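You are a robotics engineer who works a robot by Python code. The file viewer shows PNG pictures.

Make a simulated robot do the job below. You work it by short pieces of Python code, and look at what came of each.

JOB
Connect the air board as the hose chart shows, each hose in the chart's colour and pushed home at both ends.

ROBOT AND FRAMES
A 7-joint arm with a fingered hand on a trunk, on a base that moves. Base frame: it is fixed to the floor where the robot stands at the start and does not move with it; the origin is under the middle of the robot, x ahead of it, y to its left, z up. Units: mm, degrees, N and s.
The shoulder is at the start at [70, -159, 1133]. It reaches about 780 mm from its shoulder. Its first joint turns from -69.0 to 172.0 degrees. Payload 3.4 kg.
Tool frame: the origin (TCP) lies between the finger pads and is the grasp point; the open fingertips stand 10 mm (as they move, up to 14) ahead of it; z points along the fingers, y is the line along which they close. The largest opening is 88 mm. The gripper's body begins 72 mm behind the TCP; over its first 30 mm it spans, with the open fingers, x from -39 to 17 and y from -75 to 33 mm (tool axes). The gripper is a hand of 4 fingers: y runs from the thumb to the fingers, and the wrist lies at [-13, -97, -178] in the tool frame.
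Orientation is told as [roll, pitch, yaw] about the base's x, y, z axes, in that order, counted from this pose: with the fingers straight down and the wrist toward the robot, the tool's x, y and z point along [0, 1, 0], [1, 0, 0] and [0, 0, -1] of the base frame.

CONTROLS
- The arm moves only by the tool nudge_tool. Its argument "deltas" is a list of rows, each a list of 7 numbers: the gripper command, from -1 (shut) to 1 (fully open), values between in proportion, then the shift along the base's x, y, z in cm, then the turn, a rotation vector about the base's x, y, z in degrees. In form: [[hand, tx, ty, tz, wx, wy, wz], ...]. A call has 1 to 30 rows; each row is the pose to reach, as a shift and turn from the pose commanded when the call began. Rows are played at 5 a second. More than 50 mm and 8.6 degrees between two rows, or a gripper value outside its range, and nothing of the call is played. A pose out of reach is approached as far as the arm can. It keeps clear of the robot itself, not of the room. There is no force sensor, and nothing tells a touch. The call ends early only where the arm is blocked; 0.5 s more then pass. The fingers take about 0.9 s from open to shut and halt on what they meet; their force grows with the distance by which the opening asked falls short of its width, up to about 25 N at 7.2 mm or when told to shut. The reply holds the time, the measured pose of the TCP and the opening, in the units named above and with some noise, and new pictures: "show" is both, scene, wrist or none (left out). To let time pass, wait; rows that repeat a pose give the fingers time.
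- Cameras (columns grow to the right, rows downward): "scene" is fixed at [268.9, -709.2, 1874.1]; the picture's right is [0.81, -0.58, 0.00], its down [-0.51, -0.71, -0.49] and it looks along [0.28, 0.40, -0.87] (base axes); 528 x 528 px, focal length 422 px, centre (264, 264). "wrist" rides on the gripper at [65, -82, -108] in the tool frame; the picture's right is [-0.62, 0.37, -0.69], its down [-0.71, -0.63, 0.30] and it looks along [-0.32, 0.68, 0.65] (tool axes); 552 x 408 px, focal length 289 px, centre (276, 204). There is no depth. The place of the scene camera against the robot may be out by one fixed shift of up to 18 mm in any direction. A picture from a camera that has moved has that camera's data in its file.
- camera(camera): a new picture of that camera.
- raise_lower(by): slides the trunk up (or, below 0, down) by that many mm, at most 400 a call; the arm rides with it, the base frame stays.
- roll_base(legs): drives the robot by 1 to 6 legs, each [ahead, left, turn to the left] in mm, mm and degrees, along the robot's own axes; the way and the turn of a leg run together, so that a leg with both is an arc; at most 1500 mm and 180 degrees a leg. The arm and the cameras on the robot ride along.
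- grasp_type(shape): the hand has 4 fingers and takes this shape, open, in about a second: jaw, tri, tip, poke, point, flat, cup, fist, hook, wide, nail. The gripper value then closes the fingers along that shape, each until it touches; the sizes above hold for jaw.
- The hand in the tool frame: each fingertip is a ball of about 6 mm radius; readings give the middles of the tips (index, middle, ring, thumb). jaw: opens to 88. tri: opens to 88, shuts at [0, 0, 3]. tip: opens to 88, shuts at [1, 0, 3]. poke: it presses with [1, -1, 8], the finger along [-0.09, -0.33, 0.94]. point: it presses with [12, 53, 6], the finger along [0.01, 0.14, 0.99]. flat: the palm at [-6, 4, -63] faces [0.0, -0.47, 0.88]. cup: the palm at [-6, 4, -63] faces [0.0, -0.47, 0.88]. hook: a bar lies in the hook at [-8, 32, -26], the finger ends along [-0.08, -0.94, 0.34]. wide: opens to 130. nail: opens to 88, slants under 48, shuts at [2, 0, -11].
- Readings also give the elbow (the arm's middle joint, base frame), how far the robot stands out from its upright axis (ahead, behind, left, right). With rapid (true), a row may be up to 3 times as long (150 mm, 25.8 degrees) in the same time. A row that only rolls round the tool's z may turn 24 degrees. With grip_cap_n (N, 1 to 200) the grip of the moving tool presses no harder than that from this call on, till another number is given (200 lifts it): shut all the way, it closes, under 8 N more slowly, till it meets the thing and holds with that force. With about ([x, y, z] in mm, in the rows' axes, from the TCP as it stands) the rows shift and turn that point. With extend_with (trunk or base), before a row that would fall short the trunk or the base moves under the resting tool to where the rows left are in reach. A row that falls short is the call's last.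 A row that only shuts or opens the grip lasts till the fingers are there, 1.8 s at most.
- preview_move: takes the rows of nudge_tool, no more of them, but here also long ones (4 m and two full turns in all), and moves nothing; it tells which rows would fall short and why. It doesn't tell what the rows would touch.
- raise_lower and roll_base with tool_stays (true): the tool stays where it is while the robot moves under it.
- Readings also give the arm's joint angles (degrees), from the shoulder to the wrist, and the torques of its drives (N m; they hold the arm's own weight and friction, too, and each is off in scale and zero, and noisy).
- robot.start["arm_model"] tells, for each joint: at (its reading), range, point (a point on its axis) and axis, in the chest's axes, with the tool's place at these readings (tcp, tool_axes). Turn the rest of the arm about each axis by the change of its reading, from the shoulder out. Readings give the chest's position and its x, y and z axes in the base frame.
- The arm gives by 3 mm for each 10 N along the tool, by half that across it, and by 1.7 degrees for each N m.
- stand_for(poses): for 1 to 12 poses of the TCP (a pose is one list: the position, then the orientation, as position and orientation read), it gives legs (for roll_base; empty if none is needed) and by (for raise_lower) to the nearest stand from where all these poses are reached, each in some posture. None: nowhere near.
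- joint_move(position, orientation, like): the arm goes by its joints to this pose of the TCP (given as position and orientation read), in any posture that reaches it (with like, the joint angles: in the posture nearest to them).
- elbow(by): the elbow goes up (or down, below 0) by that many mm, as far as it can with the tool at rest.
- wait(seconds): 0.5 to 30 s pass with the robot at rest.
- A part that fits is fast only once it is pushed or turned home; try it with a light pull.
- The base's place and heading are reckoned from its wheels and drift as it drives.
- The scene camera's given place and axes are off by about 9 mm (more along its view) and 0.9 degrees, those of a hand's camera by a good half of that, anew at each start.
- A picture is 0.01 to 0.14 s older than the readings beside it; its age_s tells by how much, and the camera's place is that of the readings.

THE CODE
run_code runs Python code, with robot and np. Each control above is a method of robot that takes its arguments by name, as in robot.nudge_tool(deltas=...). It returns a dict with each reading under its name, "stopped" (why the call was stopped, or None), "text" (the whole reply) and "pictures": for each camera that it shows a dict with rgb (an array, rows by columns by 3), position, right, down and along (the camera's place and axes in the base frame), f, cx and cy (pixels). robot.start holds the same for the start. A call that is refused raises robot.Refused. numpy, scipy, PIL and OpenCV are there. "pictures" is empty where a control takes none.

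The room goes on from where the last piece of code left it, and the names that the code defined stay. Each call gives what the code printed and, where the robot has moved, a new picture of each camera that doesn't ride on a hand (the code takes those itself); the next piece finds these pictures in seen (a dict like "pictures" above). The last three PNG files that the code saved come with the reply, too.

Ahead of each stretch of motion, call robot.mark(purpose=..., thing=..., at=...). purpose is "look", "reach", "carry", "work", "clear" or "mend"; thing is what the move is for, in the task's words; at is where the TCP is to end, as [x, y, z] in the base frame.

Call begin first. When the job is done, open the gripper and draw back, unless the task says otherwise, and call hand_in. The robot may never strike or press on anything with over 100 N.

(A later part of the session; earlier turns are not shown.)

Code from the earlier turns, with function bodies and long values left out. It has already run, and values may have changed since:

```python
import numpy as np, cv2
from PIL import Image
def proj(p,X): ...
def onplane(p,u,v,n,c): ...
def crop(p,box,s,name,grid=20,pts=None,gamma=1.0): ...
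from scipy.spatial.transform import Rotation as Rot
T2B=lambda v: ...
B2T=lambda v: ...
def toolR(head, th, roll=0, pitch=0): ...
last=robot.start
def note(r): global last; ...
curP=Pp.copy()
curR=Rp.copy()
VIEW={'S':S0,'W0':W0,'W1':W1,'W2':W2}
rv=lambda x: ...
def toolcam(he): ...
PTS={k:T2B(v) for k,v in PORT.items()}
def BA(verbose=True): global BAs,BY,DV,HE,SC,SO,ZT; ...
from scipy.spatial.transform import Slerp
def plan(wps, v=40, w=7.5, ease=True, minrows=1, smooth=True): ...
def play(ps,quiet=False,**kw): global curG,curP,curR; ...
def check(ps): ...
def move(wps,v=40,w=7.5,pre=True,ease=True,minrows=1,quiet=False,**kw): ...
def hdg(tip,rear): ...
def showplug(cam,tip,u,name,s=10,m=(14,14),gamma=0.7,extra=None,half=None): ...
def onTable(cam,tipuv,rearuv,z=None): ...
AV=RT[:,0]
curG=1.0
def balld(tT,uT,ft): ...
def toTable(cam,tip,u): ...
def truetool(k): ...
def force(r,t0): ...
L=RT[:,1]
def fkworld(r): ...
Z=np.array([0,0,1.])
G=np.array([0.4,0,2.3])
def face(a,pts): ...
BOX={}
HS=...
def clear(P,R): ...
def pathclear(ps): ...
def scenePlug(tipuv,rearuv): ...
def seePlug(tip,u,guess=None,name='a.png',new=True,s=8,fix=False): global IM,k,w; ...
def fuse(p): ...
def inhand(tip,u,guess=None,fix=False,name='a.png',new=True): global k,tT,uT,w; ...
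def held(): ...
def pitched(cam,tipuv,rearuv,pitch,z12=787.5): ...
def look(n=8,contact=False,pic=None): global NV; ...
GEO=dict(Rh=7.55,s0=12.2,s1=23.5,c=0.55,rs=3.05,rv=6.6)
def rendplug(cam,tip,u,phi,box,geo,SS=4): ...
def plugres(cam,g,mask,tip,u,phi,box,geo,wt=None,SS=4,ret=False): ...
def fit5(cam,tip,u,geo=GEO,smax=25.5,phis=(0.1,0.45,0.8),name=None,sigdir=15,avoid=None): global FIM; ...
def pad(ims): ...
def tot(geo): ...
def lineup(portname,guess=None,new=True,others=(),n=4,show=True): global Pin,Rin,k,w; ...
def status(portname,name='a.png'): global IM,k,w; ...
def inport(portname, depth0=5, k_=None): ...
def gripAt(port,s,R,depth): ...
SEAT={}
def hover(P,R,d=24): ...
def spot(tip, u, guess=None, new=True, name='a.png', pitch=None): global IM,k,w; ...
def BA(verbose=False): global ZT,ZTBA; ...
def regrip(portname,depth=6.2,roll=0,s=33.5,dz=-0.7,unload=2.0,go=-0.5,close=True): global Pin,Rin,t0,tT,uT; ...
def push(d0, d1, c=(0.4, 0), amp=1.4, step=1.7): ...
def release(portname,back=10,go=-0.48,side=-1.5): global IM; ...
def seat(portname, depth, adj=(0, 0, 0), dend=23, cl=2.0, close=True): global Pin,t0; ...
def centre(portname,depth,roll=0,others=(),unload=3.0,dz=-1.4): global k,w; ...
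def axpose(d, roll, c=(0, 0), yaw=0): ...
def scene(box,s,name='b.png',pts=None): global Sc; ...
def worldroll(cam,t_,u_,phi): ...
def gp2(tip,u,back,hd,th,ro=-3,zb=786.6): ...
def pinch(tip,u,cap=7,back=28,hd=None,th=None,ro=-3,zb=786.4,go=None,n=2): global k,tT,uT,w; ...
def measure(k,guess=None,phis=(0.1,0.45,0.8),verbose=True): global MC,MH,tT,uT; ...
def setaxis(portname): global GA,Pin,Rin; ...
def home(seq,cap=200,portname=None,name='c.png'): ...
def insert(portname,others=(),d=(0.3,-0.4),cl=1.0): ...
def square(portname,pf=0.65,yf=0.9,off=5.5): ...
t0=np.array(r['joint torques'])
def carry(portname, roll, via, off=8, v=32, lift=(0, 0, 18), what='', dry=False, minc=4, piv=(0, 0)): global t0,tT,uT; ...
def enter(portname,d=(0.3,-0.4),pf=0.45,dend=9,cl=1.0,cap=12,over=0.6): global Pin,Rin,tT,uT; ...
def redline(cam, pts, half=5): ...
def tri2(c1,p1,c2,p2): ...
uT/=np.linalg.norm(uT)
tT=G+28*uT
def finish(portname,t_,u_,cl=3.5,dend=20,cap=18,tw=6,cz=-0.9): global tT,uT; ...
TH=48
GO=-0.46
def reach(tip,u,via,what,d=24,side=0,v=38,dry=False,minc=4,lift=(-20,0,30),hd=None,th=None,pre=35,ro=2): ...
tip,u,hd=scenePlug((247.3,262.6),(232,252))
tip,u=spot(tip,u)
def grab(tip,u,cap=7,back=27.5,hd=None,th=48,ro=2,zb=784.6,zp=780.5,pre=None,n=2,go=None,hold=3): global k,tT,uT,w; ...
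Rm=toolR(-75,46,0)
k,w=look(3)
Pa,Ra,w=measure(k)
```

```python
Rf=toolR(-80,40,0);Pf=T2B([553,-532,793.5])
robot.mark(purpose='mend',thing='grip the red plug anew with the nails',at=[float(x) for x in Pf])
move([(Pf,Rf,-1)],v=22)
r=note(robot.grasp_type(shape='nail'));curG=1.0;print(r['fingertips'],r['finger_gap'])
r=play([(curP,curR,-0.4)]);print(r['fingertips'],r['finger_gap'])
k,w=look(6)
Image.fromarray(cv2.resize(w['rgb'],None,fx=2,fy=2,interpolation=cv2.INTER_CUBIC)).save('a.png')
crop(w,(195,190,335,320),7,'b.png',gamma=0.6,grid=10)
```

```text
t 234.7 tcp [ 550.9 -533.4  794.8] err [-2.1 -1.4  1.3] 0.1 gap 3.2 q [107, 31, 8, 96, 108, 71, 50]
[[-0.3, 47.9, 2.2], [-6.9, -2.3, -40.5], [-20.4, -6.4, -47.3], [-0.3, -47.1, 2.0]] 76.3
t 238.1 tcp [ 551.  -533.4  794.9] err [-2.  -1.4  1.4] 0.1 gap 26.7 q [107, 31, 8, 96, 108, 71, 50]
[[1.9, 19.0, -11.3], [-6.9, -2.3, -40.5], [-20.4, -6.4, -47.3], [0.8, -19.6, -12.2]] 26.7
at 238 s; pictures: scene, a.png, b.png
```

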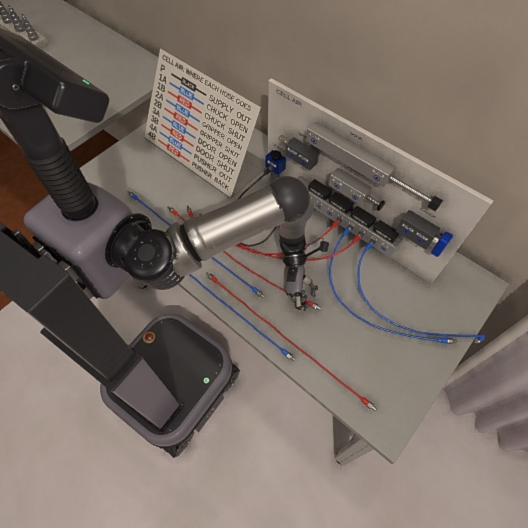

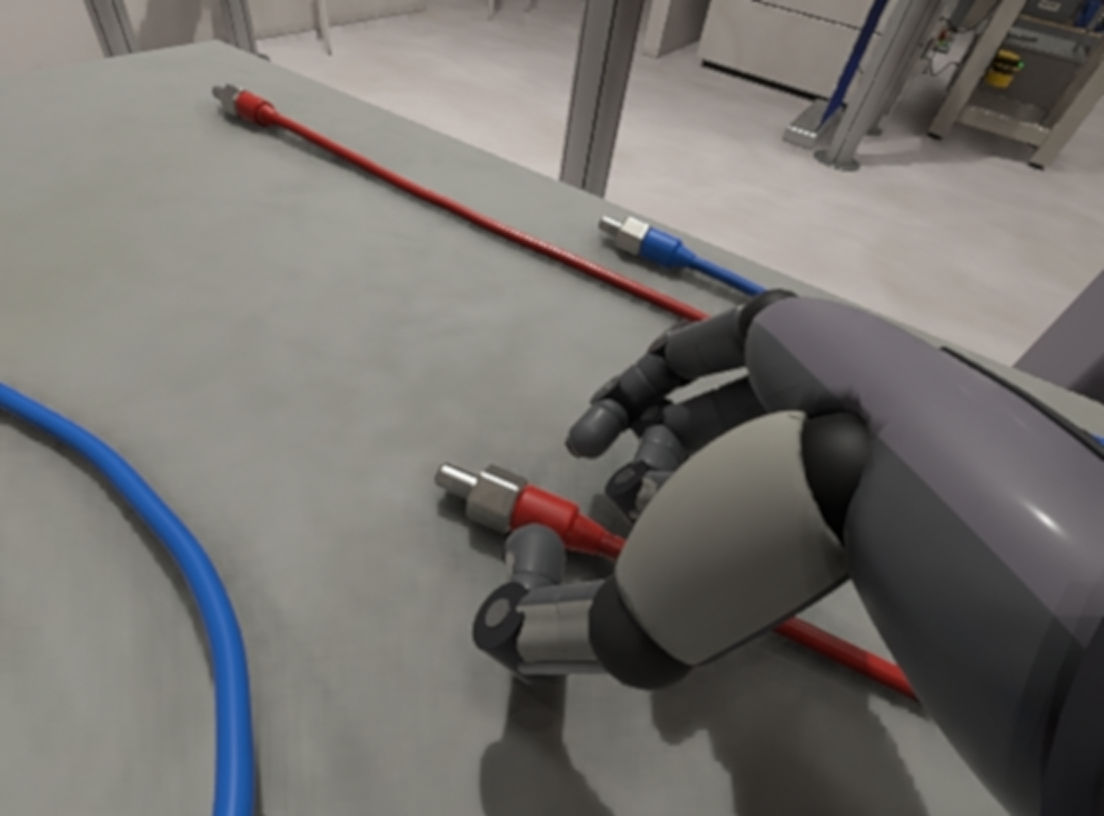

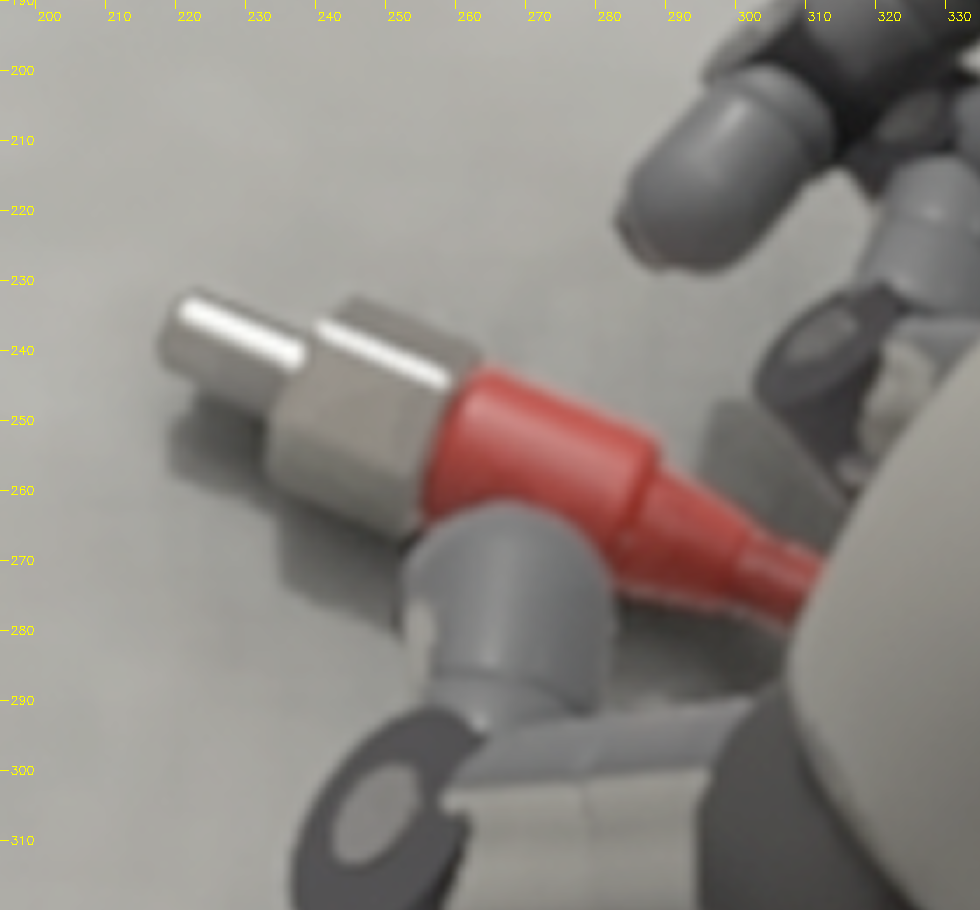

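```python
GT=G.copy();GN=np.array([1.4,0,-11.6]);G=GN.copy();GOFF=GN+[0,0.3,0]
tip,u=onTable(w,(220,236),(285,262));tip,u=spot(tip,u,new=False)
P,R=gp2(tip,u,28,hdg(tip,tip-u),40,0,785.0)
robot.mark(purpose='reach',thing='plug of the red hose for 4B',at=[float(x) for x in P])
r=play([(P+8*Z,R,-0.44),(P+3*Z,R,-0.44),(P,R,-0.44)],quiet=True,grip_cap_n=7)
k,w=look(3,contact=True);Pa,Ra=truetool(k);f=np.array(r['fingertips']);print('defl',B2T(Pa-curP).round(1),'ball z',[round(float((Pa+Ra@f[i])[2]),1) for i in range(4)],f[0],f[3])
i1=crop(w,(205,185,335,315),5,None,gamma=0.6,grid=10,pts=[proj(w,Pa+Ra@f[i]) for i in (0,3)])
r=play([(P,R,-1)],quiet=True)
k,w=look(3,contact=True);Pa,Ra=truetool(k);f=np.array(r['fingertips']);print(r['clock'],'defl',B2T(Pa-curP).round(1),'ball z',[round(float((Pa+Ra@f[i])[2]),1) for i in range(4)],f[0],f[3])
i2=crop(w,(205,185,335,315),5,None,gamma=0.6,grid=10,pts=[proj(w,Pa+Ra@f[i]) for i in (0,3)])
Image.fromarray(np.hstack([i1,i2])).save('b.png')
uT=Ra.T@u;tT=G+28*uT;Pa,Ra,w=measure(k);showplug(w,Pa+Ra@tT,Ra@uT,'a.png',s=7);print(B2T(Pa+Ra@tT).round(1),B2T(Pa+Ra@(tT-28*uT)).round(1))
```

```text
plug [ 554.7 -563.2  787.6] hd -80.8 moved [-0.  -0.3  0. ] fit 0.15 pitch 0.7
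defl [-2.2  0.   3.6] ball z [788.9, 805.9, 802.3, 789.0] [  2.5  17.5 -11. ] [  1.6 -19.2 -11.9]
240.9 defl [-3.   1.1  3.4] ball z [789.1, 810.1, 803.3, 788.1] [  2.8   7.7 -11.3] [  2.1 -14.4 -10.7]
t 240.9 fit 0.2 dir [ 0.131 -0.98   0.153] s 27.4 axis above tips -0.6 lean 30.6 tips [  2.8   7.7 -11.3] [  2.1 -14.4 -10.7]
[ 554.1 -562.2  792.2] [ 550.5 -534.8  787.9]
at 241 s; pictures: scene, b.png, a.png
```

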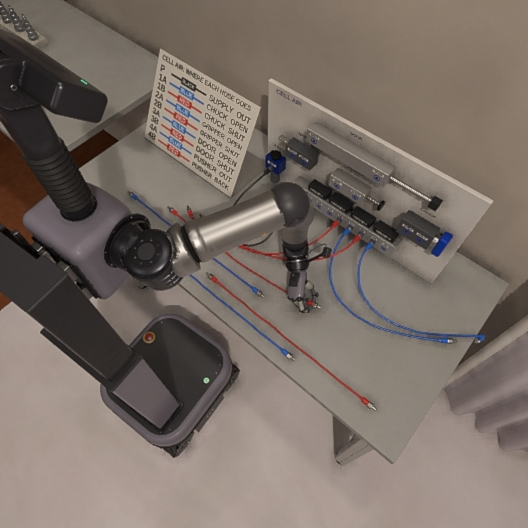

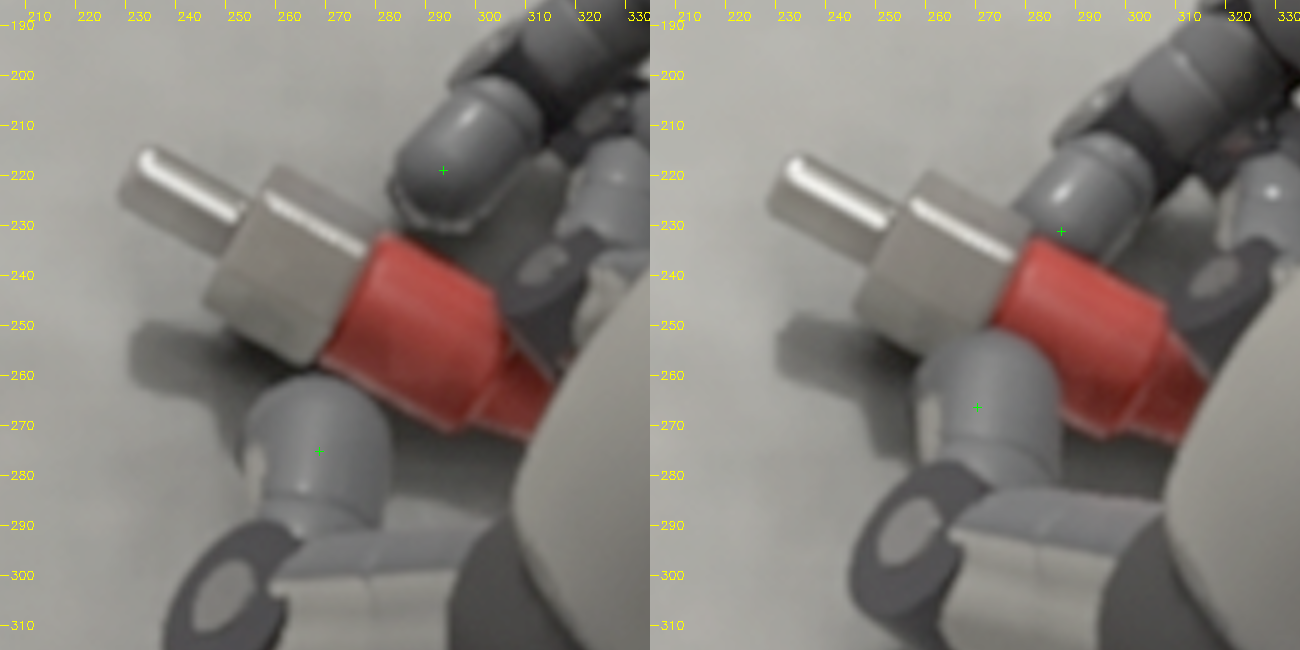

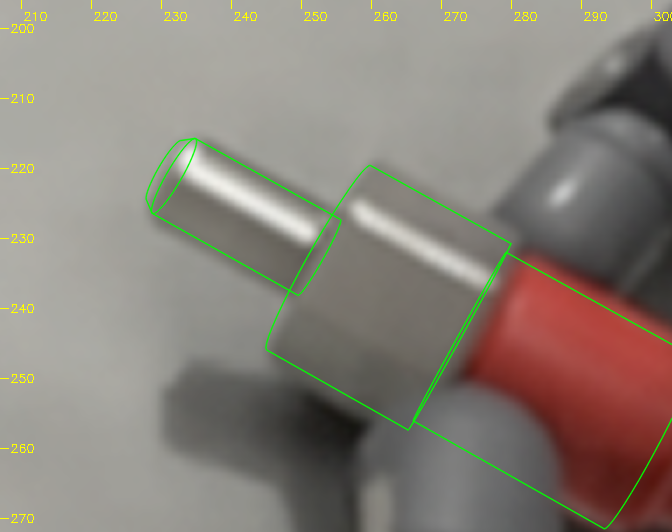

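```python
robot.mark(purpose='carry',thing='red hose plug to 4B',at=[float(x) for x in PTS['4B']-36*AV])
Rm=toolR(-60,38,0)
move([(curP+T2B([0,-3,20]),curR,-1),(T2B([570,-560,850]),Rm,-1)],v=30)
for i in range(2):
    k,w=look(3);Pa,Ra,w=measure(k);im=showplug(w,Pa+Ra@tT,Ra@uT,None,s=5,half=(60,50));
    if i==0: i1=im
Image.fromarray(np.hstack([i1,im])).save('a.png')
Image.fromarray(cv2.resize(w['rgb'],None,fx=1.5,fy=1.5,interpolation=cv2.INTER_CUBIC)).save('b.png')
```

```text
t 242.4 tcp [ 569.6 -559.8  849.5] err [-0.4  0.2 -0.5] 0.1 gap 6.8 q [124, 32, -1, 111, 92, 67, 43]
t 242.4 fit 0.23 dir [ 0.492 -0.83   0.262] s 27.4 axis above tips -0.6 lean 22.8 tips [  2.8   7.8 -10. ] [  2.1 -14.4 -10.7]
t 242.4 fit 0.23 dir [ 0.489 -0.832  0.261] s 27.4 axis above tips -0.6 lean 22.9 tips [  2.8   7.8 -10. ] [  2.1 -14.4 -10.7]
at 242 s; pictures: scene, a.png, b.png
```

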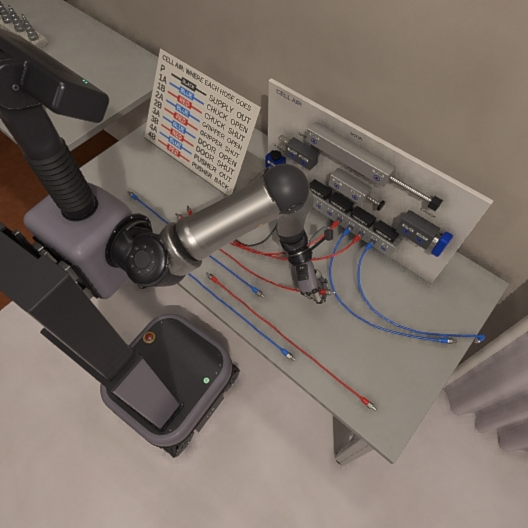

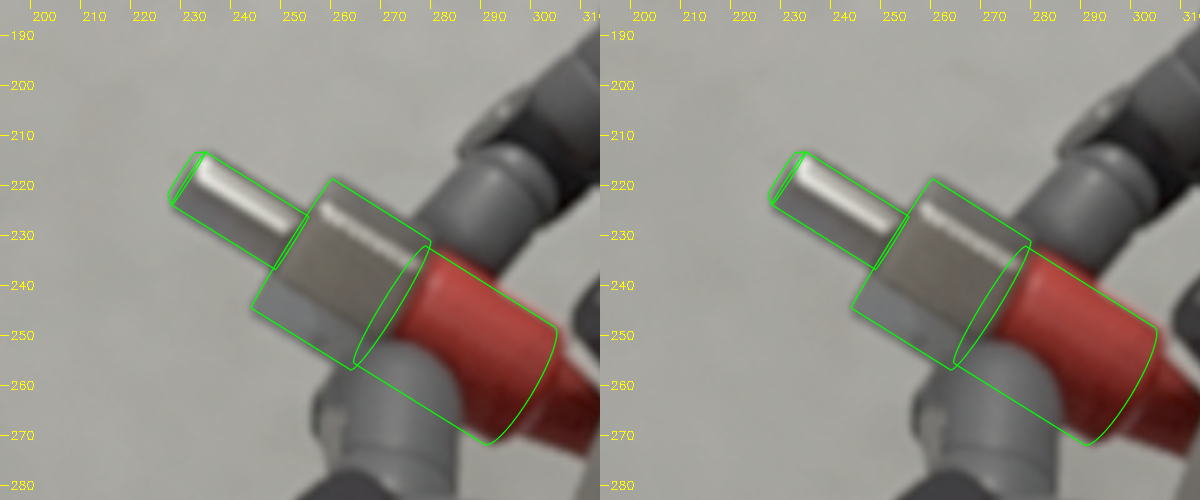

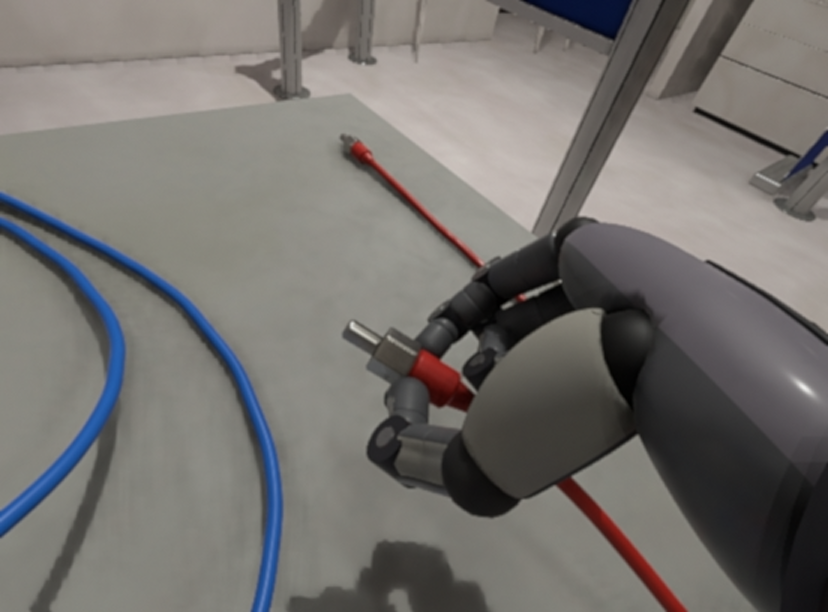

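```python
tc=toolcam(HE)
for nm,uv,x in [('thIP',(258.5,294),7),('thMCP',(315,312),9),('ixDIP',(294,207),6),('ixPIP',(322,177),6),('midDIP',(321,243),-3)]:
    print(nm,onplane(tc,*uv,[1,0,0],x).round(1))
for nm,uv,x in [('tip thIP',(263,267),6),('tip ixDIP',(283,215),5)]:
    print(nm,onplane(tc,*uv,[1,0,0],x).round(1))
crop(w,(235,150,405,345),5,'a.png',gamma=0.6,grid=10)
```

```text
thIP [  7.  -33.8 -19.5]
thMCP [  9.  -45.  -52.8]
ixDIP [  6.   23.2 -11.6]
ixPIP [  6.   44.  -23.6]
midDIP [ -3.   -1.  -31.5]
tip thIP [  6.  -18.1 -11.6]
tip ixDIP [ 5.  21.2 -3.4]
at 242 s; pictures: a.png
```

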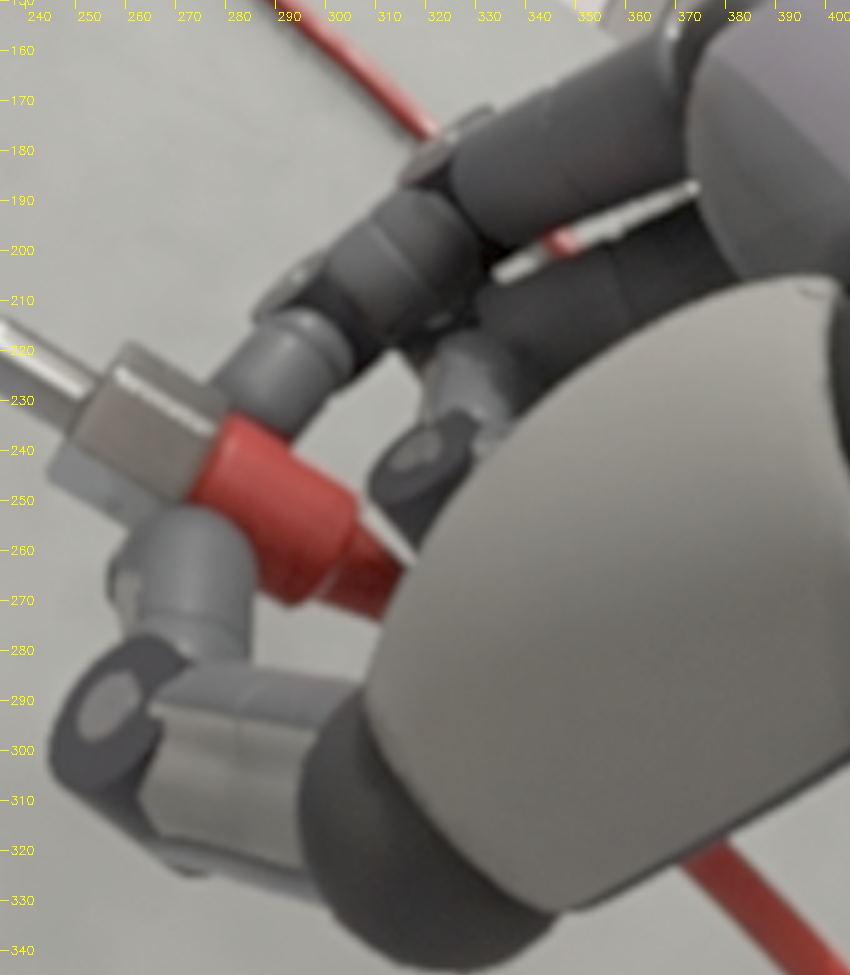

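```python
FING={'nail':[('thIP',[1,-34,-19],8,-1),('thProx',[0,-40,-36],8,-.7),('thMCP',[0,-45,-53],11,-.4),('thTip',[2,-14,-11],6.3,-1),('ixTip',[2,8,-11],5.3,1),('ixDIP',[1,23,-13],6,1),('ixPIP',[0,42,-25],7.5,.7),('ixMid',[0,33,-18],6.5,.85),('midPIP',[-13,22,-30],8,0),('ringPIP',[-27,20,-36],8,0)],
      'tip':[('thIP',[1,-24,-14],8,-1),('thProx',[0,-32,-32],8,-.7),('thMCP',[0,-40,-50],11,-.4),('thTip',[1,-12,2],6.3,-1),('ixTip',[1,10,3],5.3,1),('ixDIP',[0,21,-6],6,1),('ixPIP',[0,34,-24],7.5,.7),('midPIP',[-13,22,-30],8,0),('ringPIP',[-27,20,-36],8,0)]}
SHAPE='nail';DONE=['sup','P','4A','3A','2B','3B']
def nclear(P,R,op=0,skip=()):
    best=(1e9,)
    for nm,c,rad,sg in FING[SHAPE]:
        X=P+R@(np.array(c,float)+[0,sg*op,0])
        for p in DONE:
            if p in skip: continue
            v=B2T(X-PTS[p]);s=-v[0];rho=np.hypot(v[1],v[2])
            d=min(np.hypot(max(0,rho-7),max(0,s-26)) if rho>7 or s>26 else rho-7,np.hypot(rho,max(0,s-38))-4.2)-rad
            if d<best[0]: best=(round(float(d),1),nm,p)
        for b,(lo,hi) in BOX.items():
            Xt=B2T(X);d=np.linalg.norm(np.maximum(0,np.maximum(lo-Xt,Xt-hi)))-rad
            if d<best[0]: best=(round(float(d),1),nm,b)
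    return best
HS=[h for h in HS if h[0] not in('knuck','thumb')]
def attR(yaw,lean,roll): return rv(AV*roll)@toolR(yaw,lean,0)
def table(port,leans=(24,30,36),rolls=(10,20,30,40),yaws=(0,),s=26.5,op=5):
    for yaw in yaws:
      for lean in leans:
        for roll in rolls:
            R=attR(yaw,lean,roll);P=PTS[port]+(12.5-s)*AV-R@G
            print(yaw,lean,roll,clear(P,R),nclear(P,R,0,(port,)),nclear(P-2*AV,R,op,(port,)),check([(P,R,-1)])[:22])
table('4B')
```

```text
0 24 10 (-12.6, 'cam', 'pushrod') (-2.1, 'thIP', '4A') (-1.7, 'thIP', '4A') every row is in reach
0 24 20 (-1.0, 'cam', 'pushrod') (3.8, 'thIP', '4A') (4.6, 'thIP', '4A') every row is in reach
0 24 30 (10.2, 'cam', 'chuck') (7.9, 'thTip', 'manifold') (8.0, 'thTip', '4A') every row is in reach
0 24 40 (-14.9, 'cam', 'chuck') (7.9, 'thTip', 'manifold') (9.9, 'thTip', 'manifold') every row is in reach
0 30 10 (0.2, 'cam', 'pushrod') (-2.5, 'thIP', '4A') (-2.1, 'thIP', '4A') every row is in reach
0 30 20 (6.1, 'cam', 'pushrod') (3.5, 'thIP', '4A') (4.2, 'thIP', '4A') every row is in reach
0 30 30 (11.0, 'cam', 'chuck') (7.9, 'thTip', 'manifold') (8.1, 'thTip', '4A') every row is in reach
0 30 40 (-7.1, 'cam', 'chuck') (7.9, 'thTip', 'manifold') (9.9, 'thTip', 'manifold') every row is in reach
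0 36 10 (12.9, 'cam', 'pushrod') (-3.0, 'thIP', '4A') (-2.5, 'thIP', '4A') every row is in reach
0 36 20 (16.6, 'cam', 'pushrod') (3.0, 'thIP', '4A') (3.8, 'thIP', '4A') every row is in reach
0 36 30 (17.4, 'cam', 'chuck') (7.9, 'thTip', 'manifold') (8.2, 'thTip', '4A') every row is in reach
0 36 40 (5.6, 'cam', 'chuck') (7.9, 'thTip', 'manifold') (9.9, 'thTip', 'manifold') every row is in reach
at 242 s; pictures: scene
```

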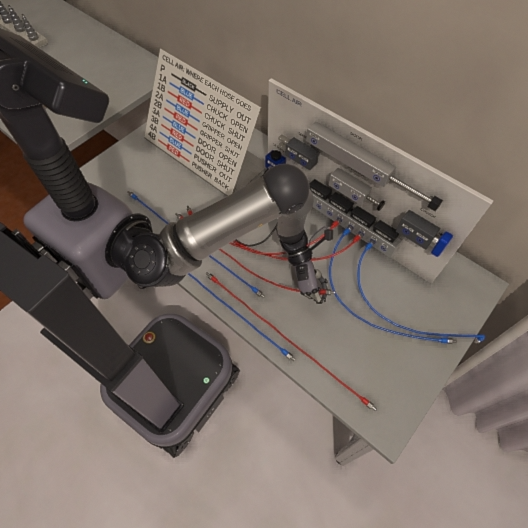

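```python
def carry2(portname,R,via,off=8,v=32,lift=None,what='',dry=False,minc=3):
    global t0
    P=PTS[portname]-off*AV-R@tT
    sl=Slerp([0,1],Rot.from_matrix([curR,R]))
    wps=([] if lift is None else [(curP+T2B(lift),curR,-1)])+[(T2B(p),sl(s).as_matrix(),-1) for p,s in via]+[(P-16*AV+4*Z,sl(0.98).as_matrix(),-1),(P,R,-1)]
    ps=plan(wps,v=v);c=pathclear(ps);c2=min(nclear(p,r) for p,r,g in ps);t=check(ps);print(len(ps),'rows',c,c2,t)
    if dry: return ps
    assert c[0]>minc and c2[0]>0 and 'fall short' not in t
    robot.mark(purpose='carry',thing=what,at=[float(x) for x in P])
    r=play(ps);t0=np.array(r['joint torques']);print('held' if held() else 'LOST')
carry2('4B',attR(0,26,27),[([630,-590,876],0.45),([705,-600,876],0.85)],what='red hose plug to 4B')
lineup('4B',n=3)
```

```text
11 rows (22.8, 'cam', 'chuck') (10.5, 'thIP', '4A') every row is in reach
t 245.2 tcp [ 758.2 -596.1  841. ] err [-0.1 -0.7  0.5] 0.2 gap 6.5 q [121, 57, 10, 76, 106, 28, -62]
held
4B [-3.5  6.4] 0.44 skip; 
t 245.2 fit 0.34 dir [ 0.962 -0.145  0.23 ] s 27.7 axis above tips -3.8 lean 10.3 tips [  2.8   7.8 -10. ] [  1.8 -12.  -10.6]
tip-port [-7.9 -3.8  1.3] port [ 791.4 -597.9  851.8]
at 245 s; pictures: scene, a.png
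```

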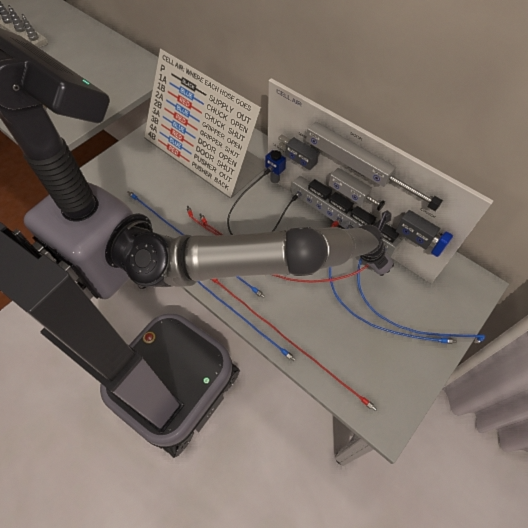

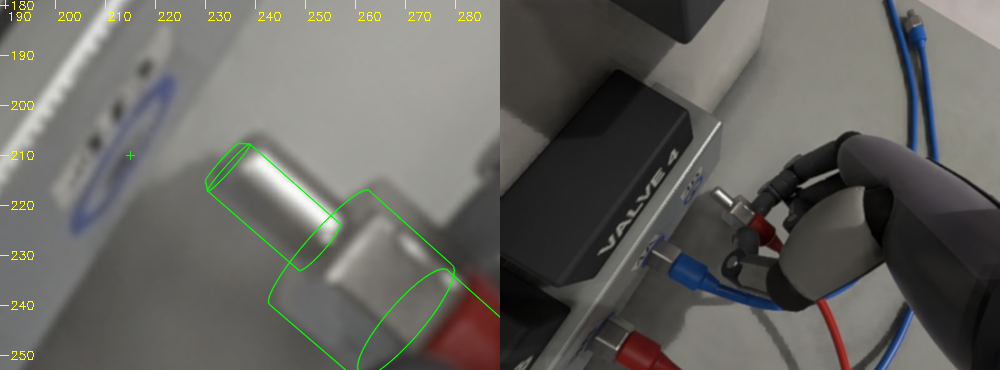

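```python
k,w=look(6);Pa,Ra,w=measure(k)
im=crop(w,(195,180,335,315),7,None,gamma=0.6,grid=10,pts=[proj(w,PTS['4B']),proj(w,PTS['4A'])]);Image.fromarray(im).save('a.png')
Image.fromarray(FIM).save('b.png');print(B2T(Pa+Ra@tT-PTS['4B']).round(1))
scene((340,215,420,295),11,'c.png')
```

```text
t 245.2 fit 0.34 dir [ 0.963 -0.144  0.229] s 27.7 axis above tips -3.8 lean 10.4 tips [  2.8   7.8 -10. ] [  1.8 -12.  -10.6]
[-7.9 -3.8  1.3]
at 245 s; pictures: a.png, b.png, c.png
```

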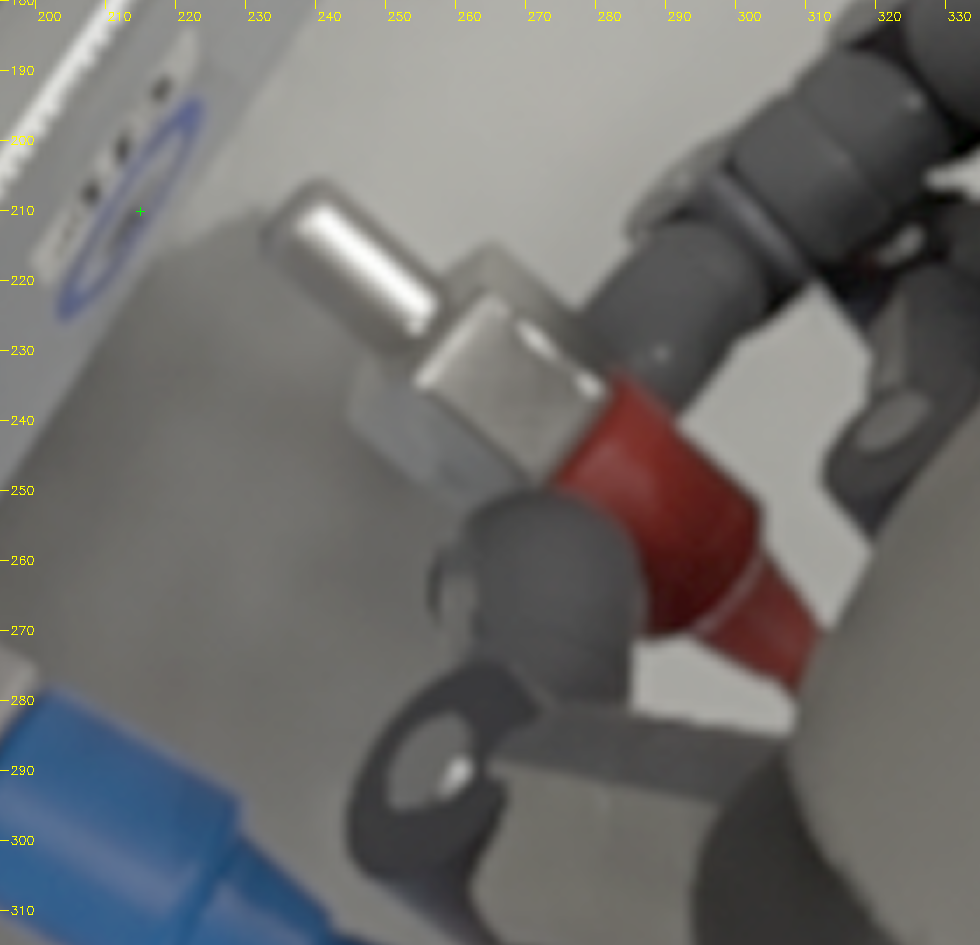

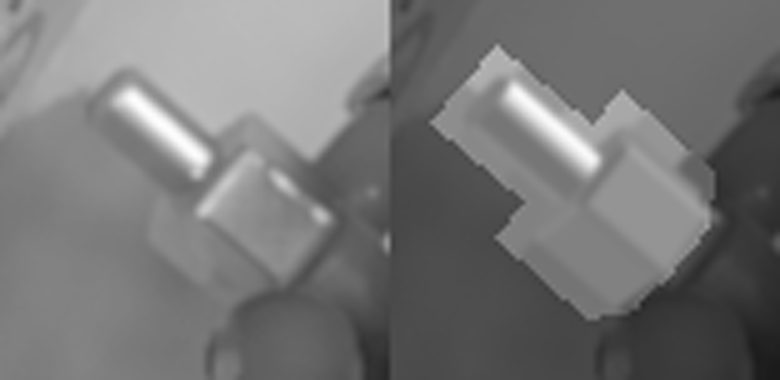

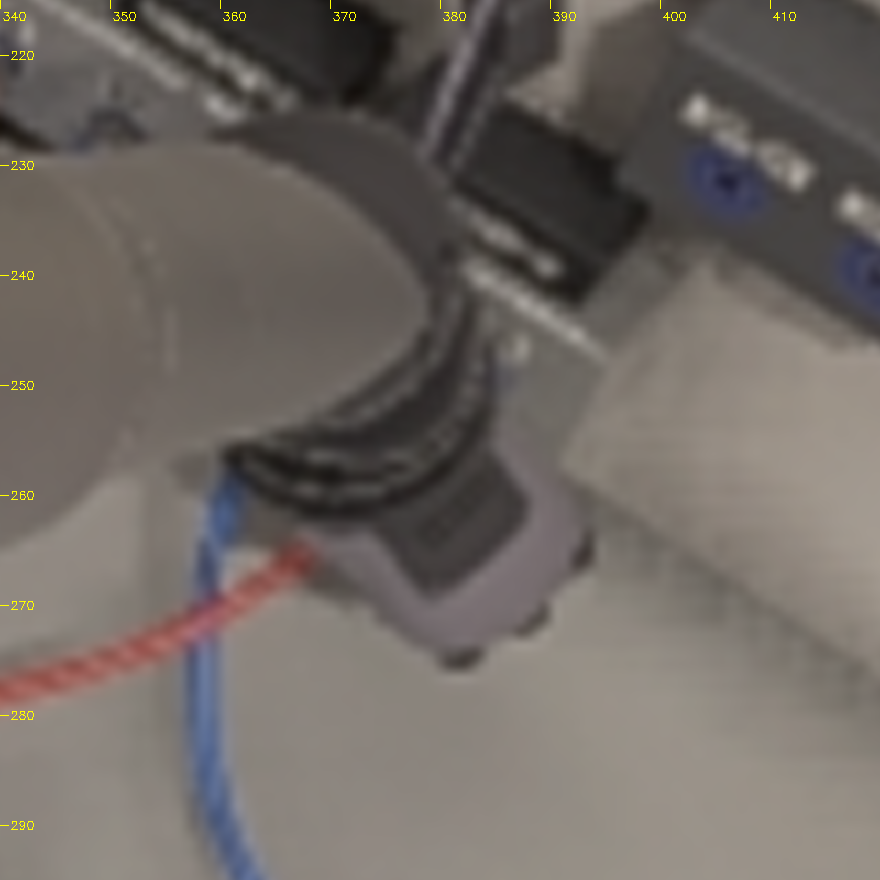

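```python
from scipy.optimize import least_squares
f=np.array(VIEW[k]['read']['fingertips']);tc=toolcam(HE)
def plugT(s,x,lean,yaw,M):
    l=np.radians(lean);y=np.radians(yaw);u=np.array([np.cos(l)*np.cos(y),-np.sin(y),np.sin(l)*np.cos(y)]);up=np.array([np.sin(l),0,-np.cos(l)])
    return M+x*up+s*u,u
for My in (-1.5,-2.2):
  for yaw in (-6,-3,0,3):
    M=np.array([2.3,My,-10.4])
    def res(z):
        t,u=plugT(*z,yaw,M);return np.r_[proj(tc,t)-[236.7,210.3],proj(tc,t-38.6*u)-[294.3,261.5]]
    o=least_squares(res,[27,-1,12]);t,u=plugT(*o.x,yaw,M);print(My,yaw,o.x.round(1),res(o.x).round(1),'tip-port',B2T(Pa+Ra@t-PTS['4B']).round(1),B2T(Ra@u).round(2))
M=np.array([2.3,-1.8,-10.4]);yaw=0;o=least_squares(res,[27,-1,12]);t,u=plugT(*o.x,yaw,M)
showplug(w,Pa+Ra@t,Ra@u,'a.png',s=9,half=(52,48),gamma=0.6)
```

```text
-1.5 -6 [27.4 -2.  15.7] [-0.5 -0.4  0.4  0.6] tip-port [-8.4 -5.4 -0.5] [ 0.98 -0.18  0.11]
-1.5 -3 [27.2 -2.  11.8] [-0.3 -0.3  0.2  0.4] tip-port [-8.8 -5.   1.8] [ 0.97 -0.16  0.19]
-1.5 0 [27.  -1.8  8.3] [ 0.1  0.1 -0.1 -0.2] tip-port [-9.3 -4.5  4. ] [ 0.95 -0.14  0.27]
-1.5 3 [27.  -1.6  5.3] [ 0.5  0.7 -0.4 -1. ] tip-port [-9.8 -3.9  6.1] [ 0.93 -0.12  0.34]
-2.2 -6 [27.6 -1.2 15.6] [-0.8 -0.6  0.6  0.9] tip-port [-8.4 -5.2  0.7] [ 0.98 -0.18  0.11]
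-2.2 -3 [27.4 -1.1 11.6] [-0.4 -0.5  0.3  0.7] tip-port [-8.8 -4.8  3. ] [ 0.97 -0.16  0.2 ]
-2.2 0 [27.3 -1.   8.1] [-0.1 -0.1  0.1  0.1] tip-port [-9.3 -4.3  5.2] [ 0.95 -0.14  0.27]
-2.2 3 [27.4 -0.8  5. ] [ 0.3  0.5 -0.2 -0.7] tip-port [-9.8 -3.8  7.3] [ 0.93 -0.12  0.34]
at 245 s; pictures: a.png
```

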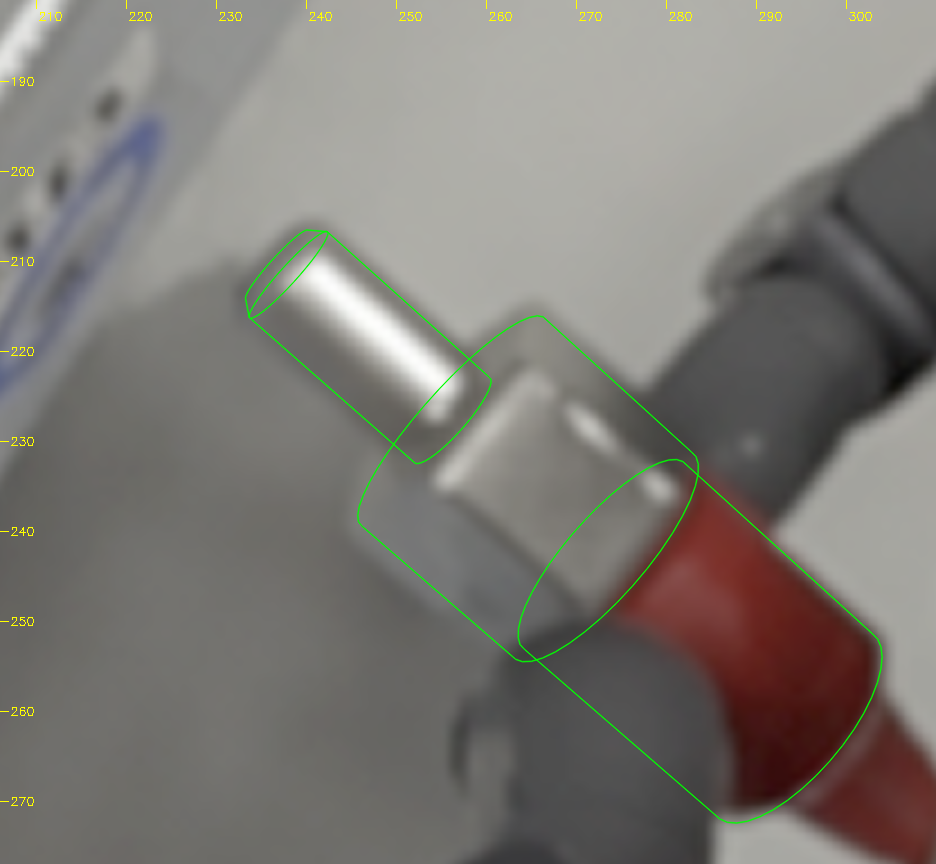

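```python
tT,uT=t,u;Pa,Ra=truetool(k);X=PTS['4B']
ax=np.cross(Ra@uT,AV);ax/=np.linalg.norm(ax);A0=rv(ax*7.5)
Rn=A0@curR;Pn=curP+(X+T2B([-3.5,0.4,-1.5])-A0@Ra@tT-Pa)
gT=tT-27.2*uT;Ph=X+(6-27.2)*AV-Rn@gT;print(clear(Pn,Rn),clear(Ph,Rn),clear(Ph+7*AV,Rn),nclear(Ph+7*AV,Rn))
assert min(clear(Pn,Rn)[0],clear(Ph,Rn)[0])>2
robot.mark(purpose='work',thing='push the red plug home in port 4B',at=[float(x) for x in Ph+7*AV])
play([(Pn,Rn,-1)],quiet=True,grip_cap_n=11)
k,w=look(4);Pa,Ra=truetool(k);print(last['clock'],last['fingertips'][0],last['fingertips'][3],B2T(Pa+Ra@tT-X).round(1),B2T(Ra@uT).round(2))
showplug(w,Pa+Ra@tT,Ra@uT,'a.png',s=9,half=(52,48),gamma=0.6,extra=[proj(w,X)])
```

```text
(16.3, 'cam', 'pushrod') (16.4, 'cam', 'chuck') (9.7, 'cam', 'board') (9.6, 'thTip', 'manifold')
246.0 [2.8, 7.8, -10.0] [1.8, -12.0, -10.6] [-3.2  0.8 -2. ] [ 0.98 -0.08  0.16]
at 246 s; pictures: scene, a.png
```

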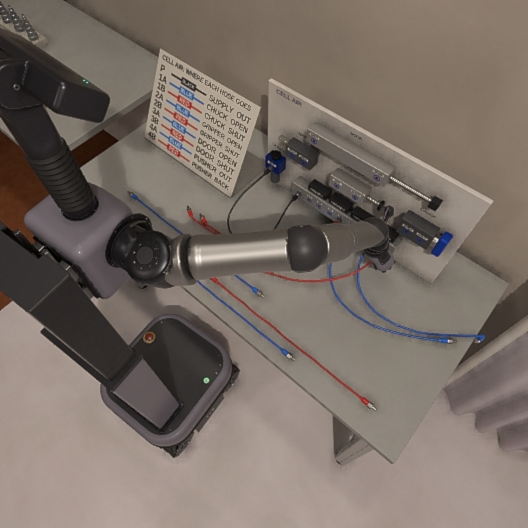

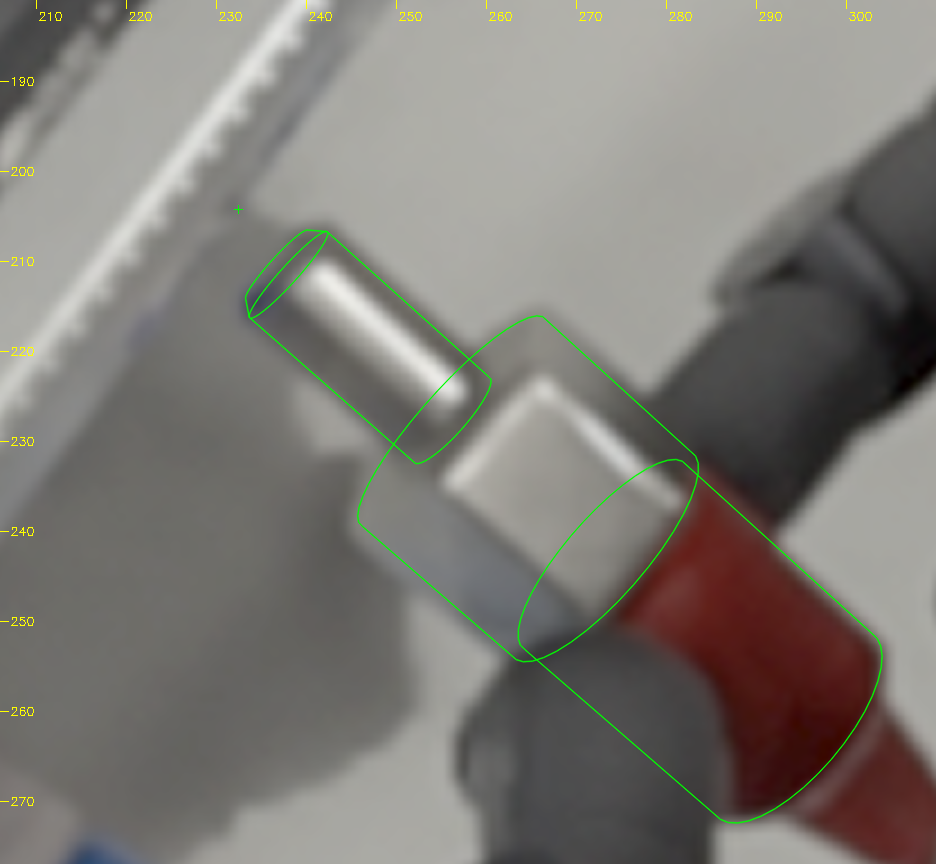

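```python
P0=curP.copy()
play([(P0+T2B(d),curR,-1) for d in [(2.5,-.5,-1),(4.6,-.5,-.8),(5,-.5,1.2),(5.6,-.7,3.2),(6.6,-1.2,5.2),(8.2,-1.8,6.8),(10,-1.8,7),(11.5,-1.6,6.8)]],quiet=True)
uT=curR.T@AV;tT=gT+27.2*uT
status('4B','c.png');print(last['clock']);showplug(w,X+5*AV,AV,'a.png',s=8,half=(56,50),gamma=0.6,extra=[proj(w,X)])
```

```text
defl [-2.2 -2.6 -0.3] F [2.1 2.4 6.3] tips [  2.8   7.8 -10. ] [  2.7 -12.1 -11.3] sep 19.9 tip-port [ 6.3 -1.   1. ]
248.1
at 248 s; pictures: scene, c.png, a.png
```

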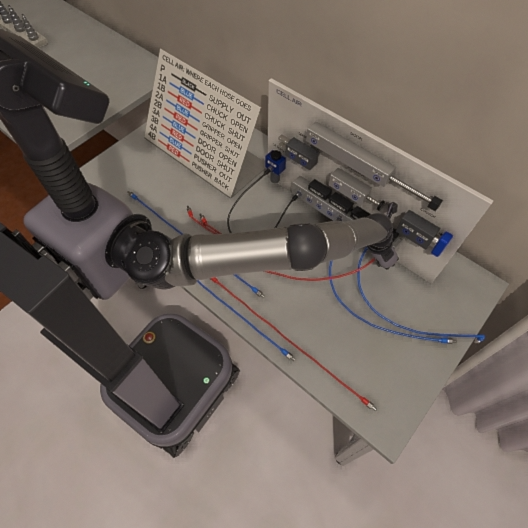

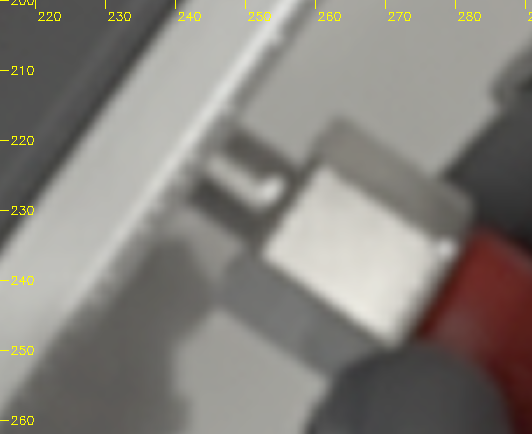

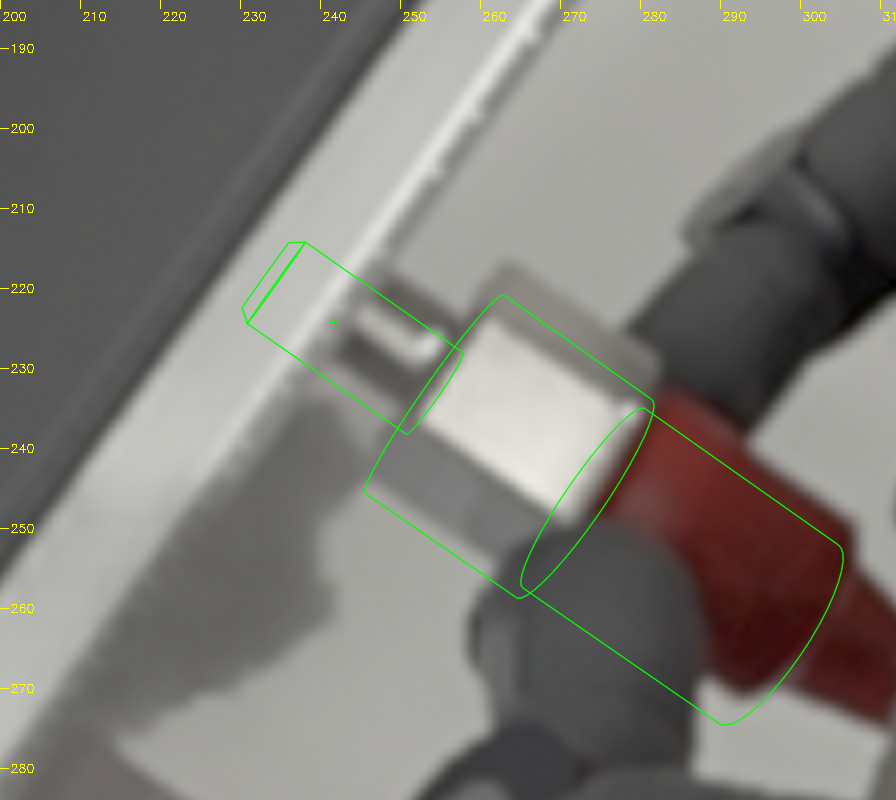

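```python
Rin=curR.copy();GA=gT.copy();Pin=curP-8.4*AV-1.4*Z
home([(10.5,0,-.3,0),(12.7,0,0,0),(14.5,5,.4,0),(16,0,.7,0),(17.5,-5,1.0,-.2),(19,0,1.3,-.3)],cap=18,portname='4B');print(last['clock'])
showplug(w,X+12.2*AV,AV,'a.png',s=8,half=(56,50),gamma=0.6,extra=[proj(w,X)])
```

```text
defl [-7.  -2.7 -0.4] F [8.5 3.5 6.5] tips [  2.8   7.8 -10. ] [  0.4 -11.4 -12. ] sep 19.5 tip-port [12.1  0.1 -0.9]
249.9
at 250 s; pictures: scene, c.png, a.png
```

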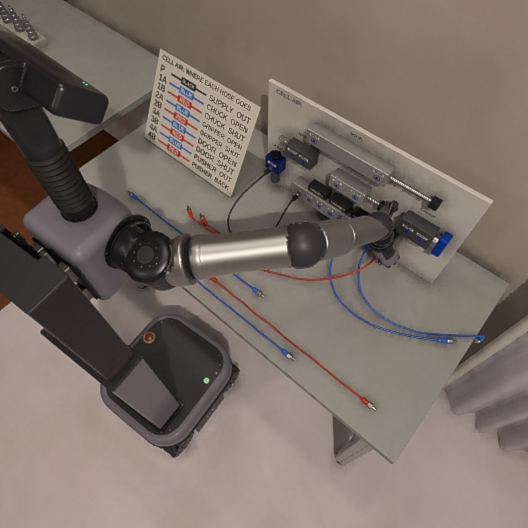

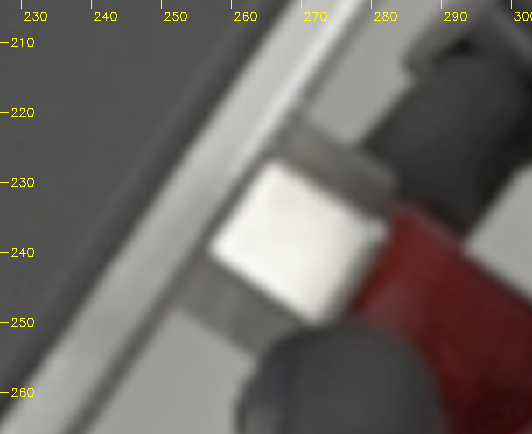

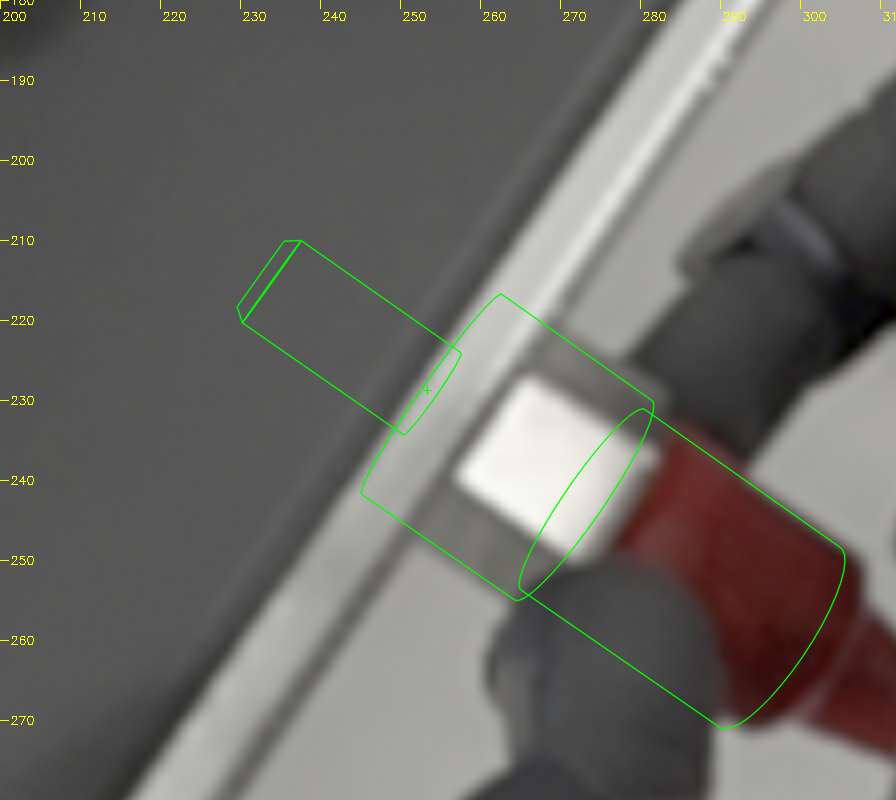

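```python
home([(20.3,5,1.6,-.5),(21.5,0,1.8,-.6)],cap=22,portname='4B');print(last['clock'])
i1=showplug(w,X+12.2*AV,AV,None,s=6,half=(50,44),gamma=0.6,extra=[proj(w,X)])
robot.mark(purpose='clear',thing='plug in port 4B',at=[float(x) for x in curP-40*AV+30*Z])
P0=curP-9.5*AV-1.5*L;R1=attR(0,33,18);sl=Slerp([0,1],Rot.from_matrix([curR,R1]))
P1=P0+T2B([-14,0,16])
play([(P0+2*AV,curR,-1),(P0,curR,-0.5),(P0+T2B([-4,0,8]),sl(0.35).as_matrix(),-0.5),(P0+T2B([-9,0,13]),sl(0.7).as_matrix(),-0.5),(P1,R1,-0.5)],quiet=True)
k,w=look(6);c=proj(w,X);IM=crop(w,(int(c[0]-30),int(c[1]-30),int(c[0]+58),int(c[1]+58)),6,None,grid=10,gamma=0.65);SEAT['4B']=IM
Image.fromarray(np.hstack([i1,IM])).save('a.png');scene((100,150,420,380),3.6,'b.png');DONE.append('4B')
```

```text
defl [-8.9 -4.  -0.7] F [13.9  0.4  5. ] tips [  2.8   7.8 -10. ] [  0.4 -11.4 -12. ] sep 19.5 tip-port [12.7 -0.7 -1.4]
250.7
at 252 s; pictures: scene, c.png, a.png, b.png
```

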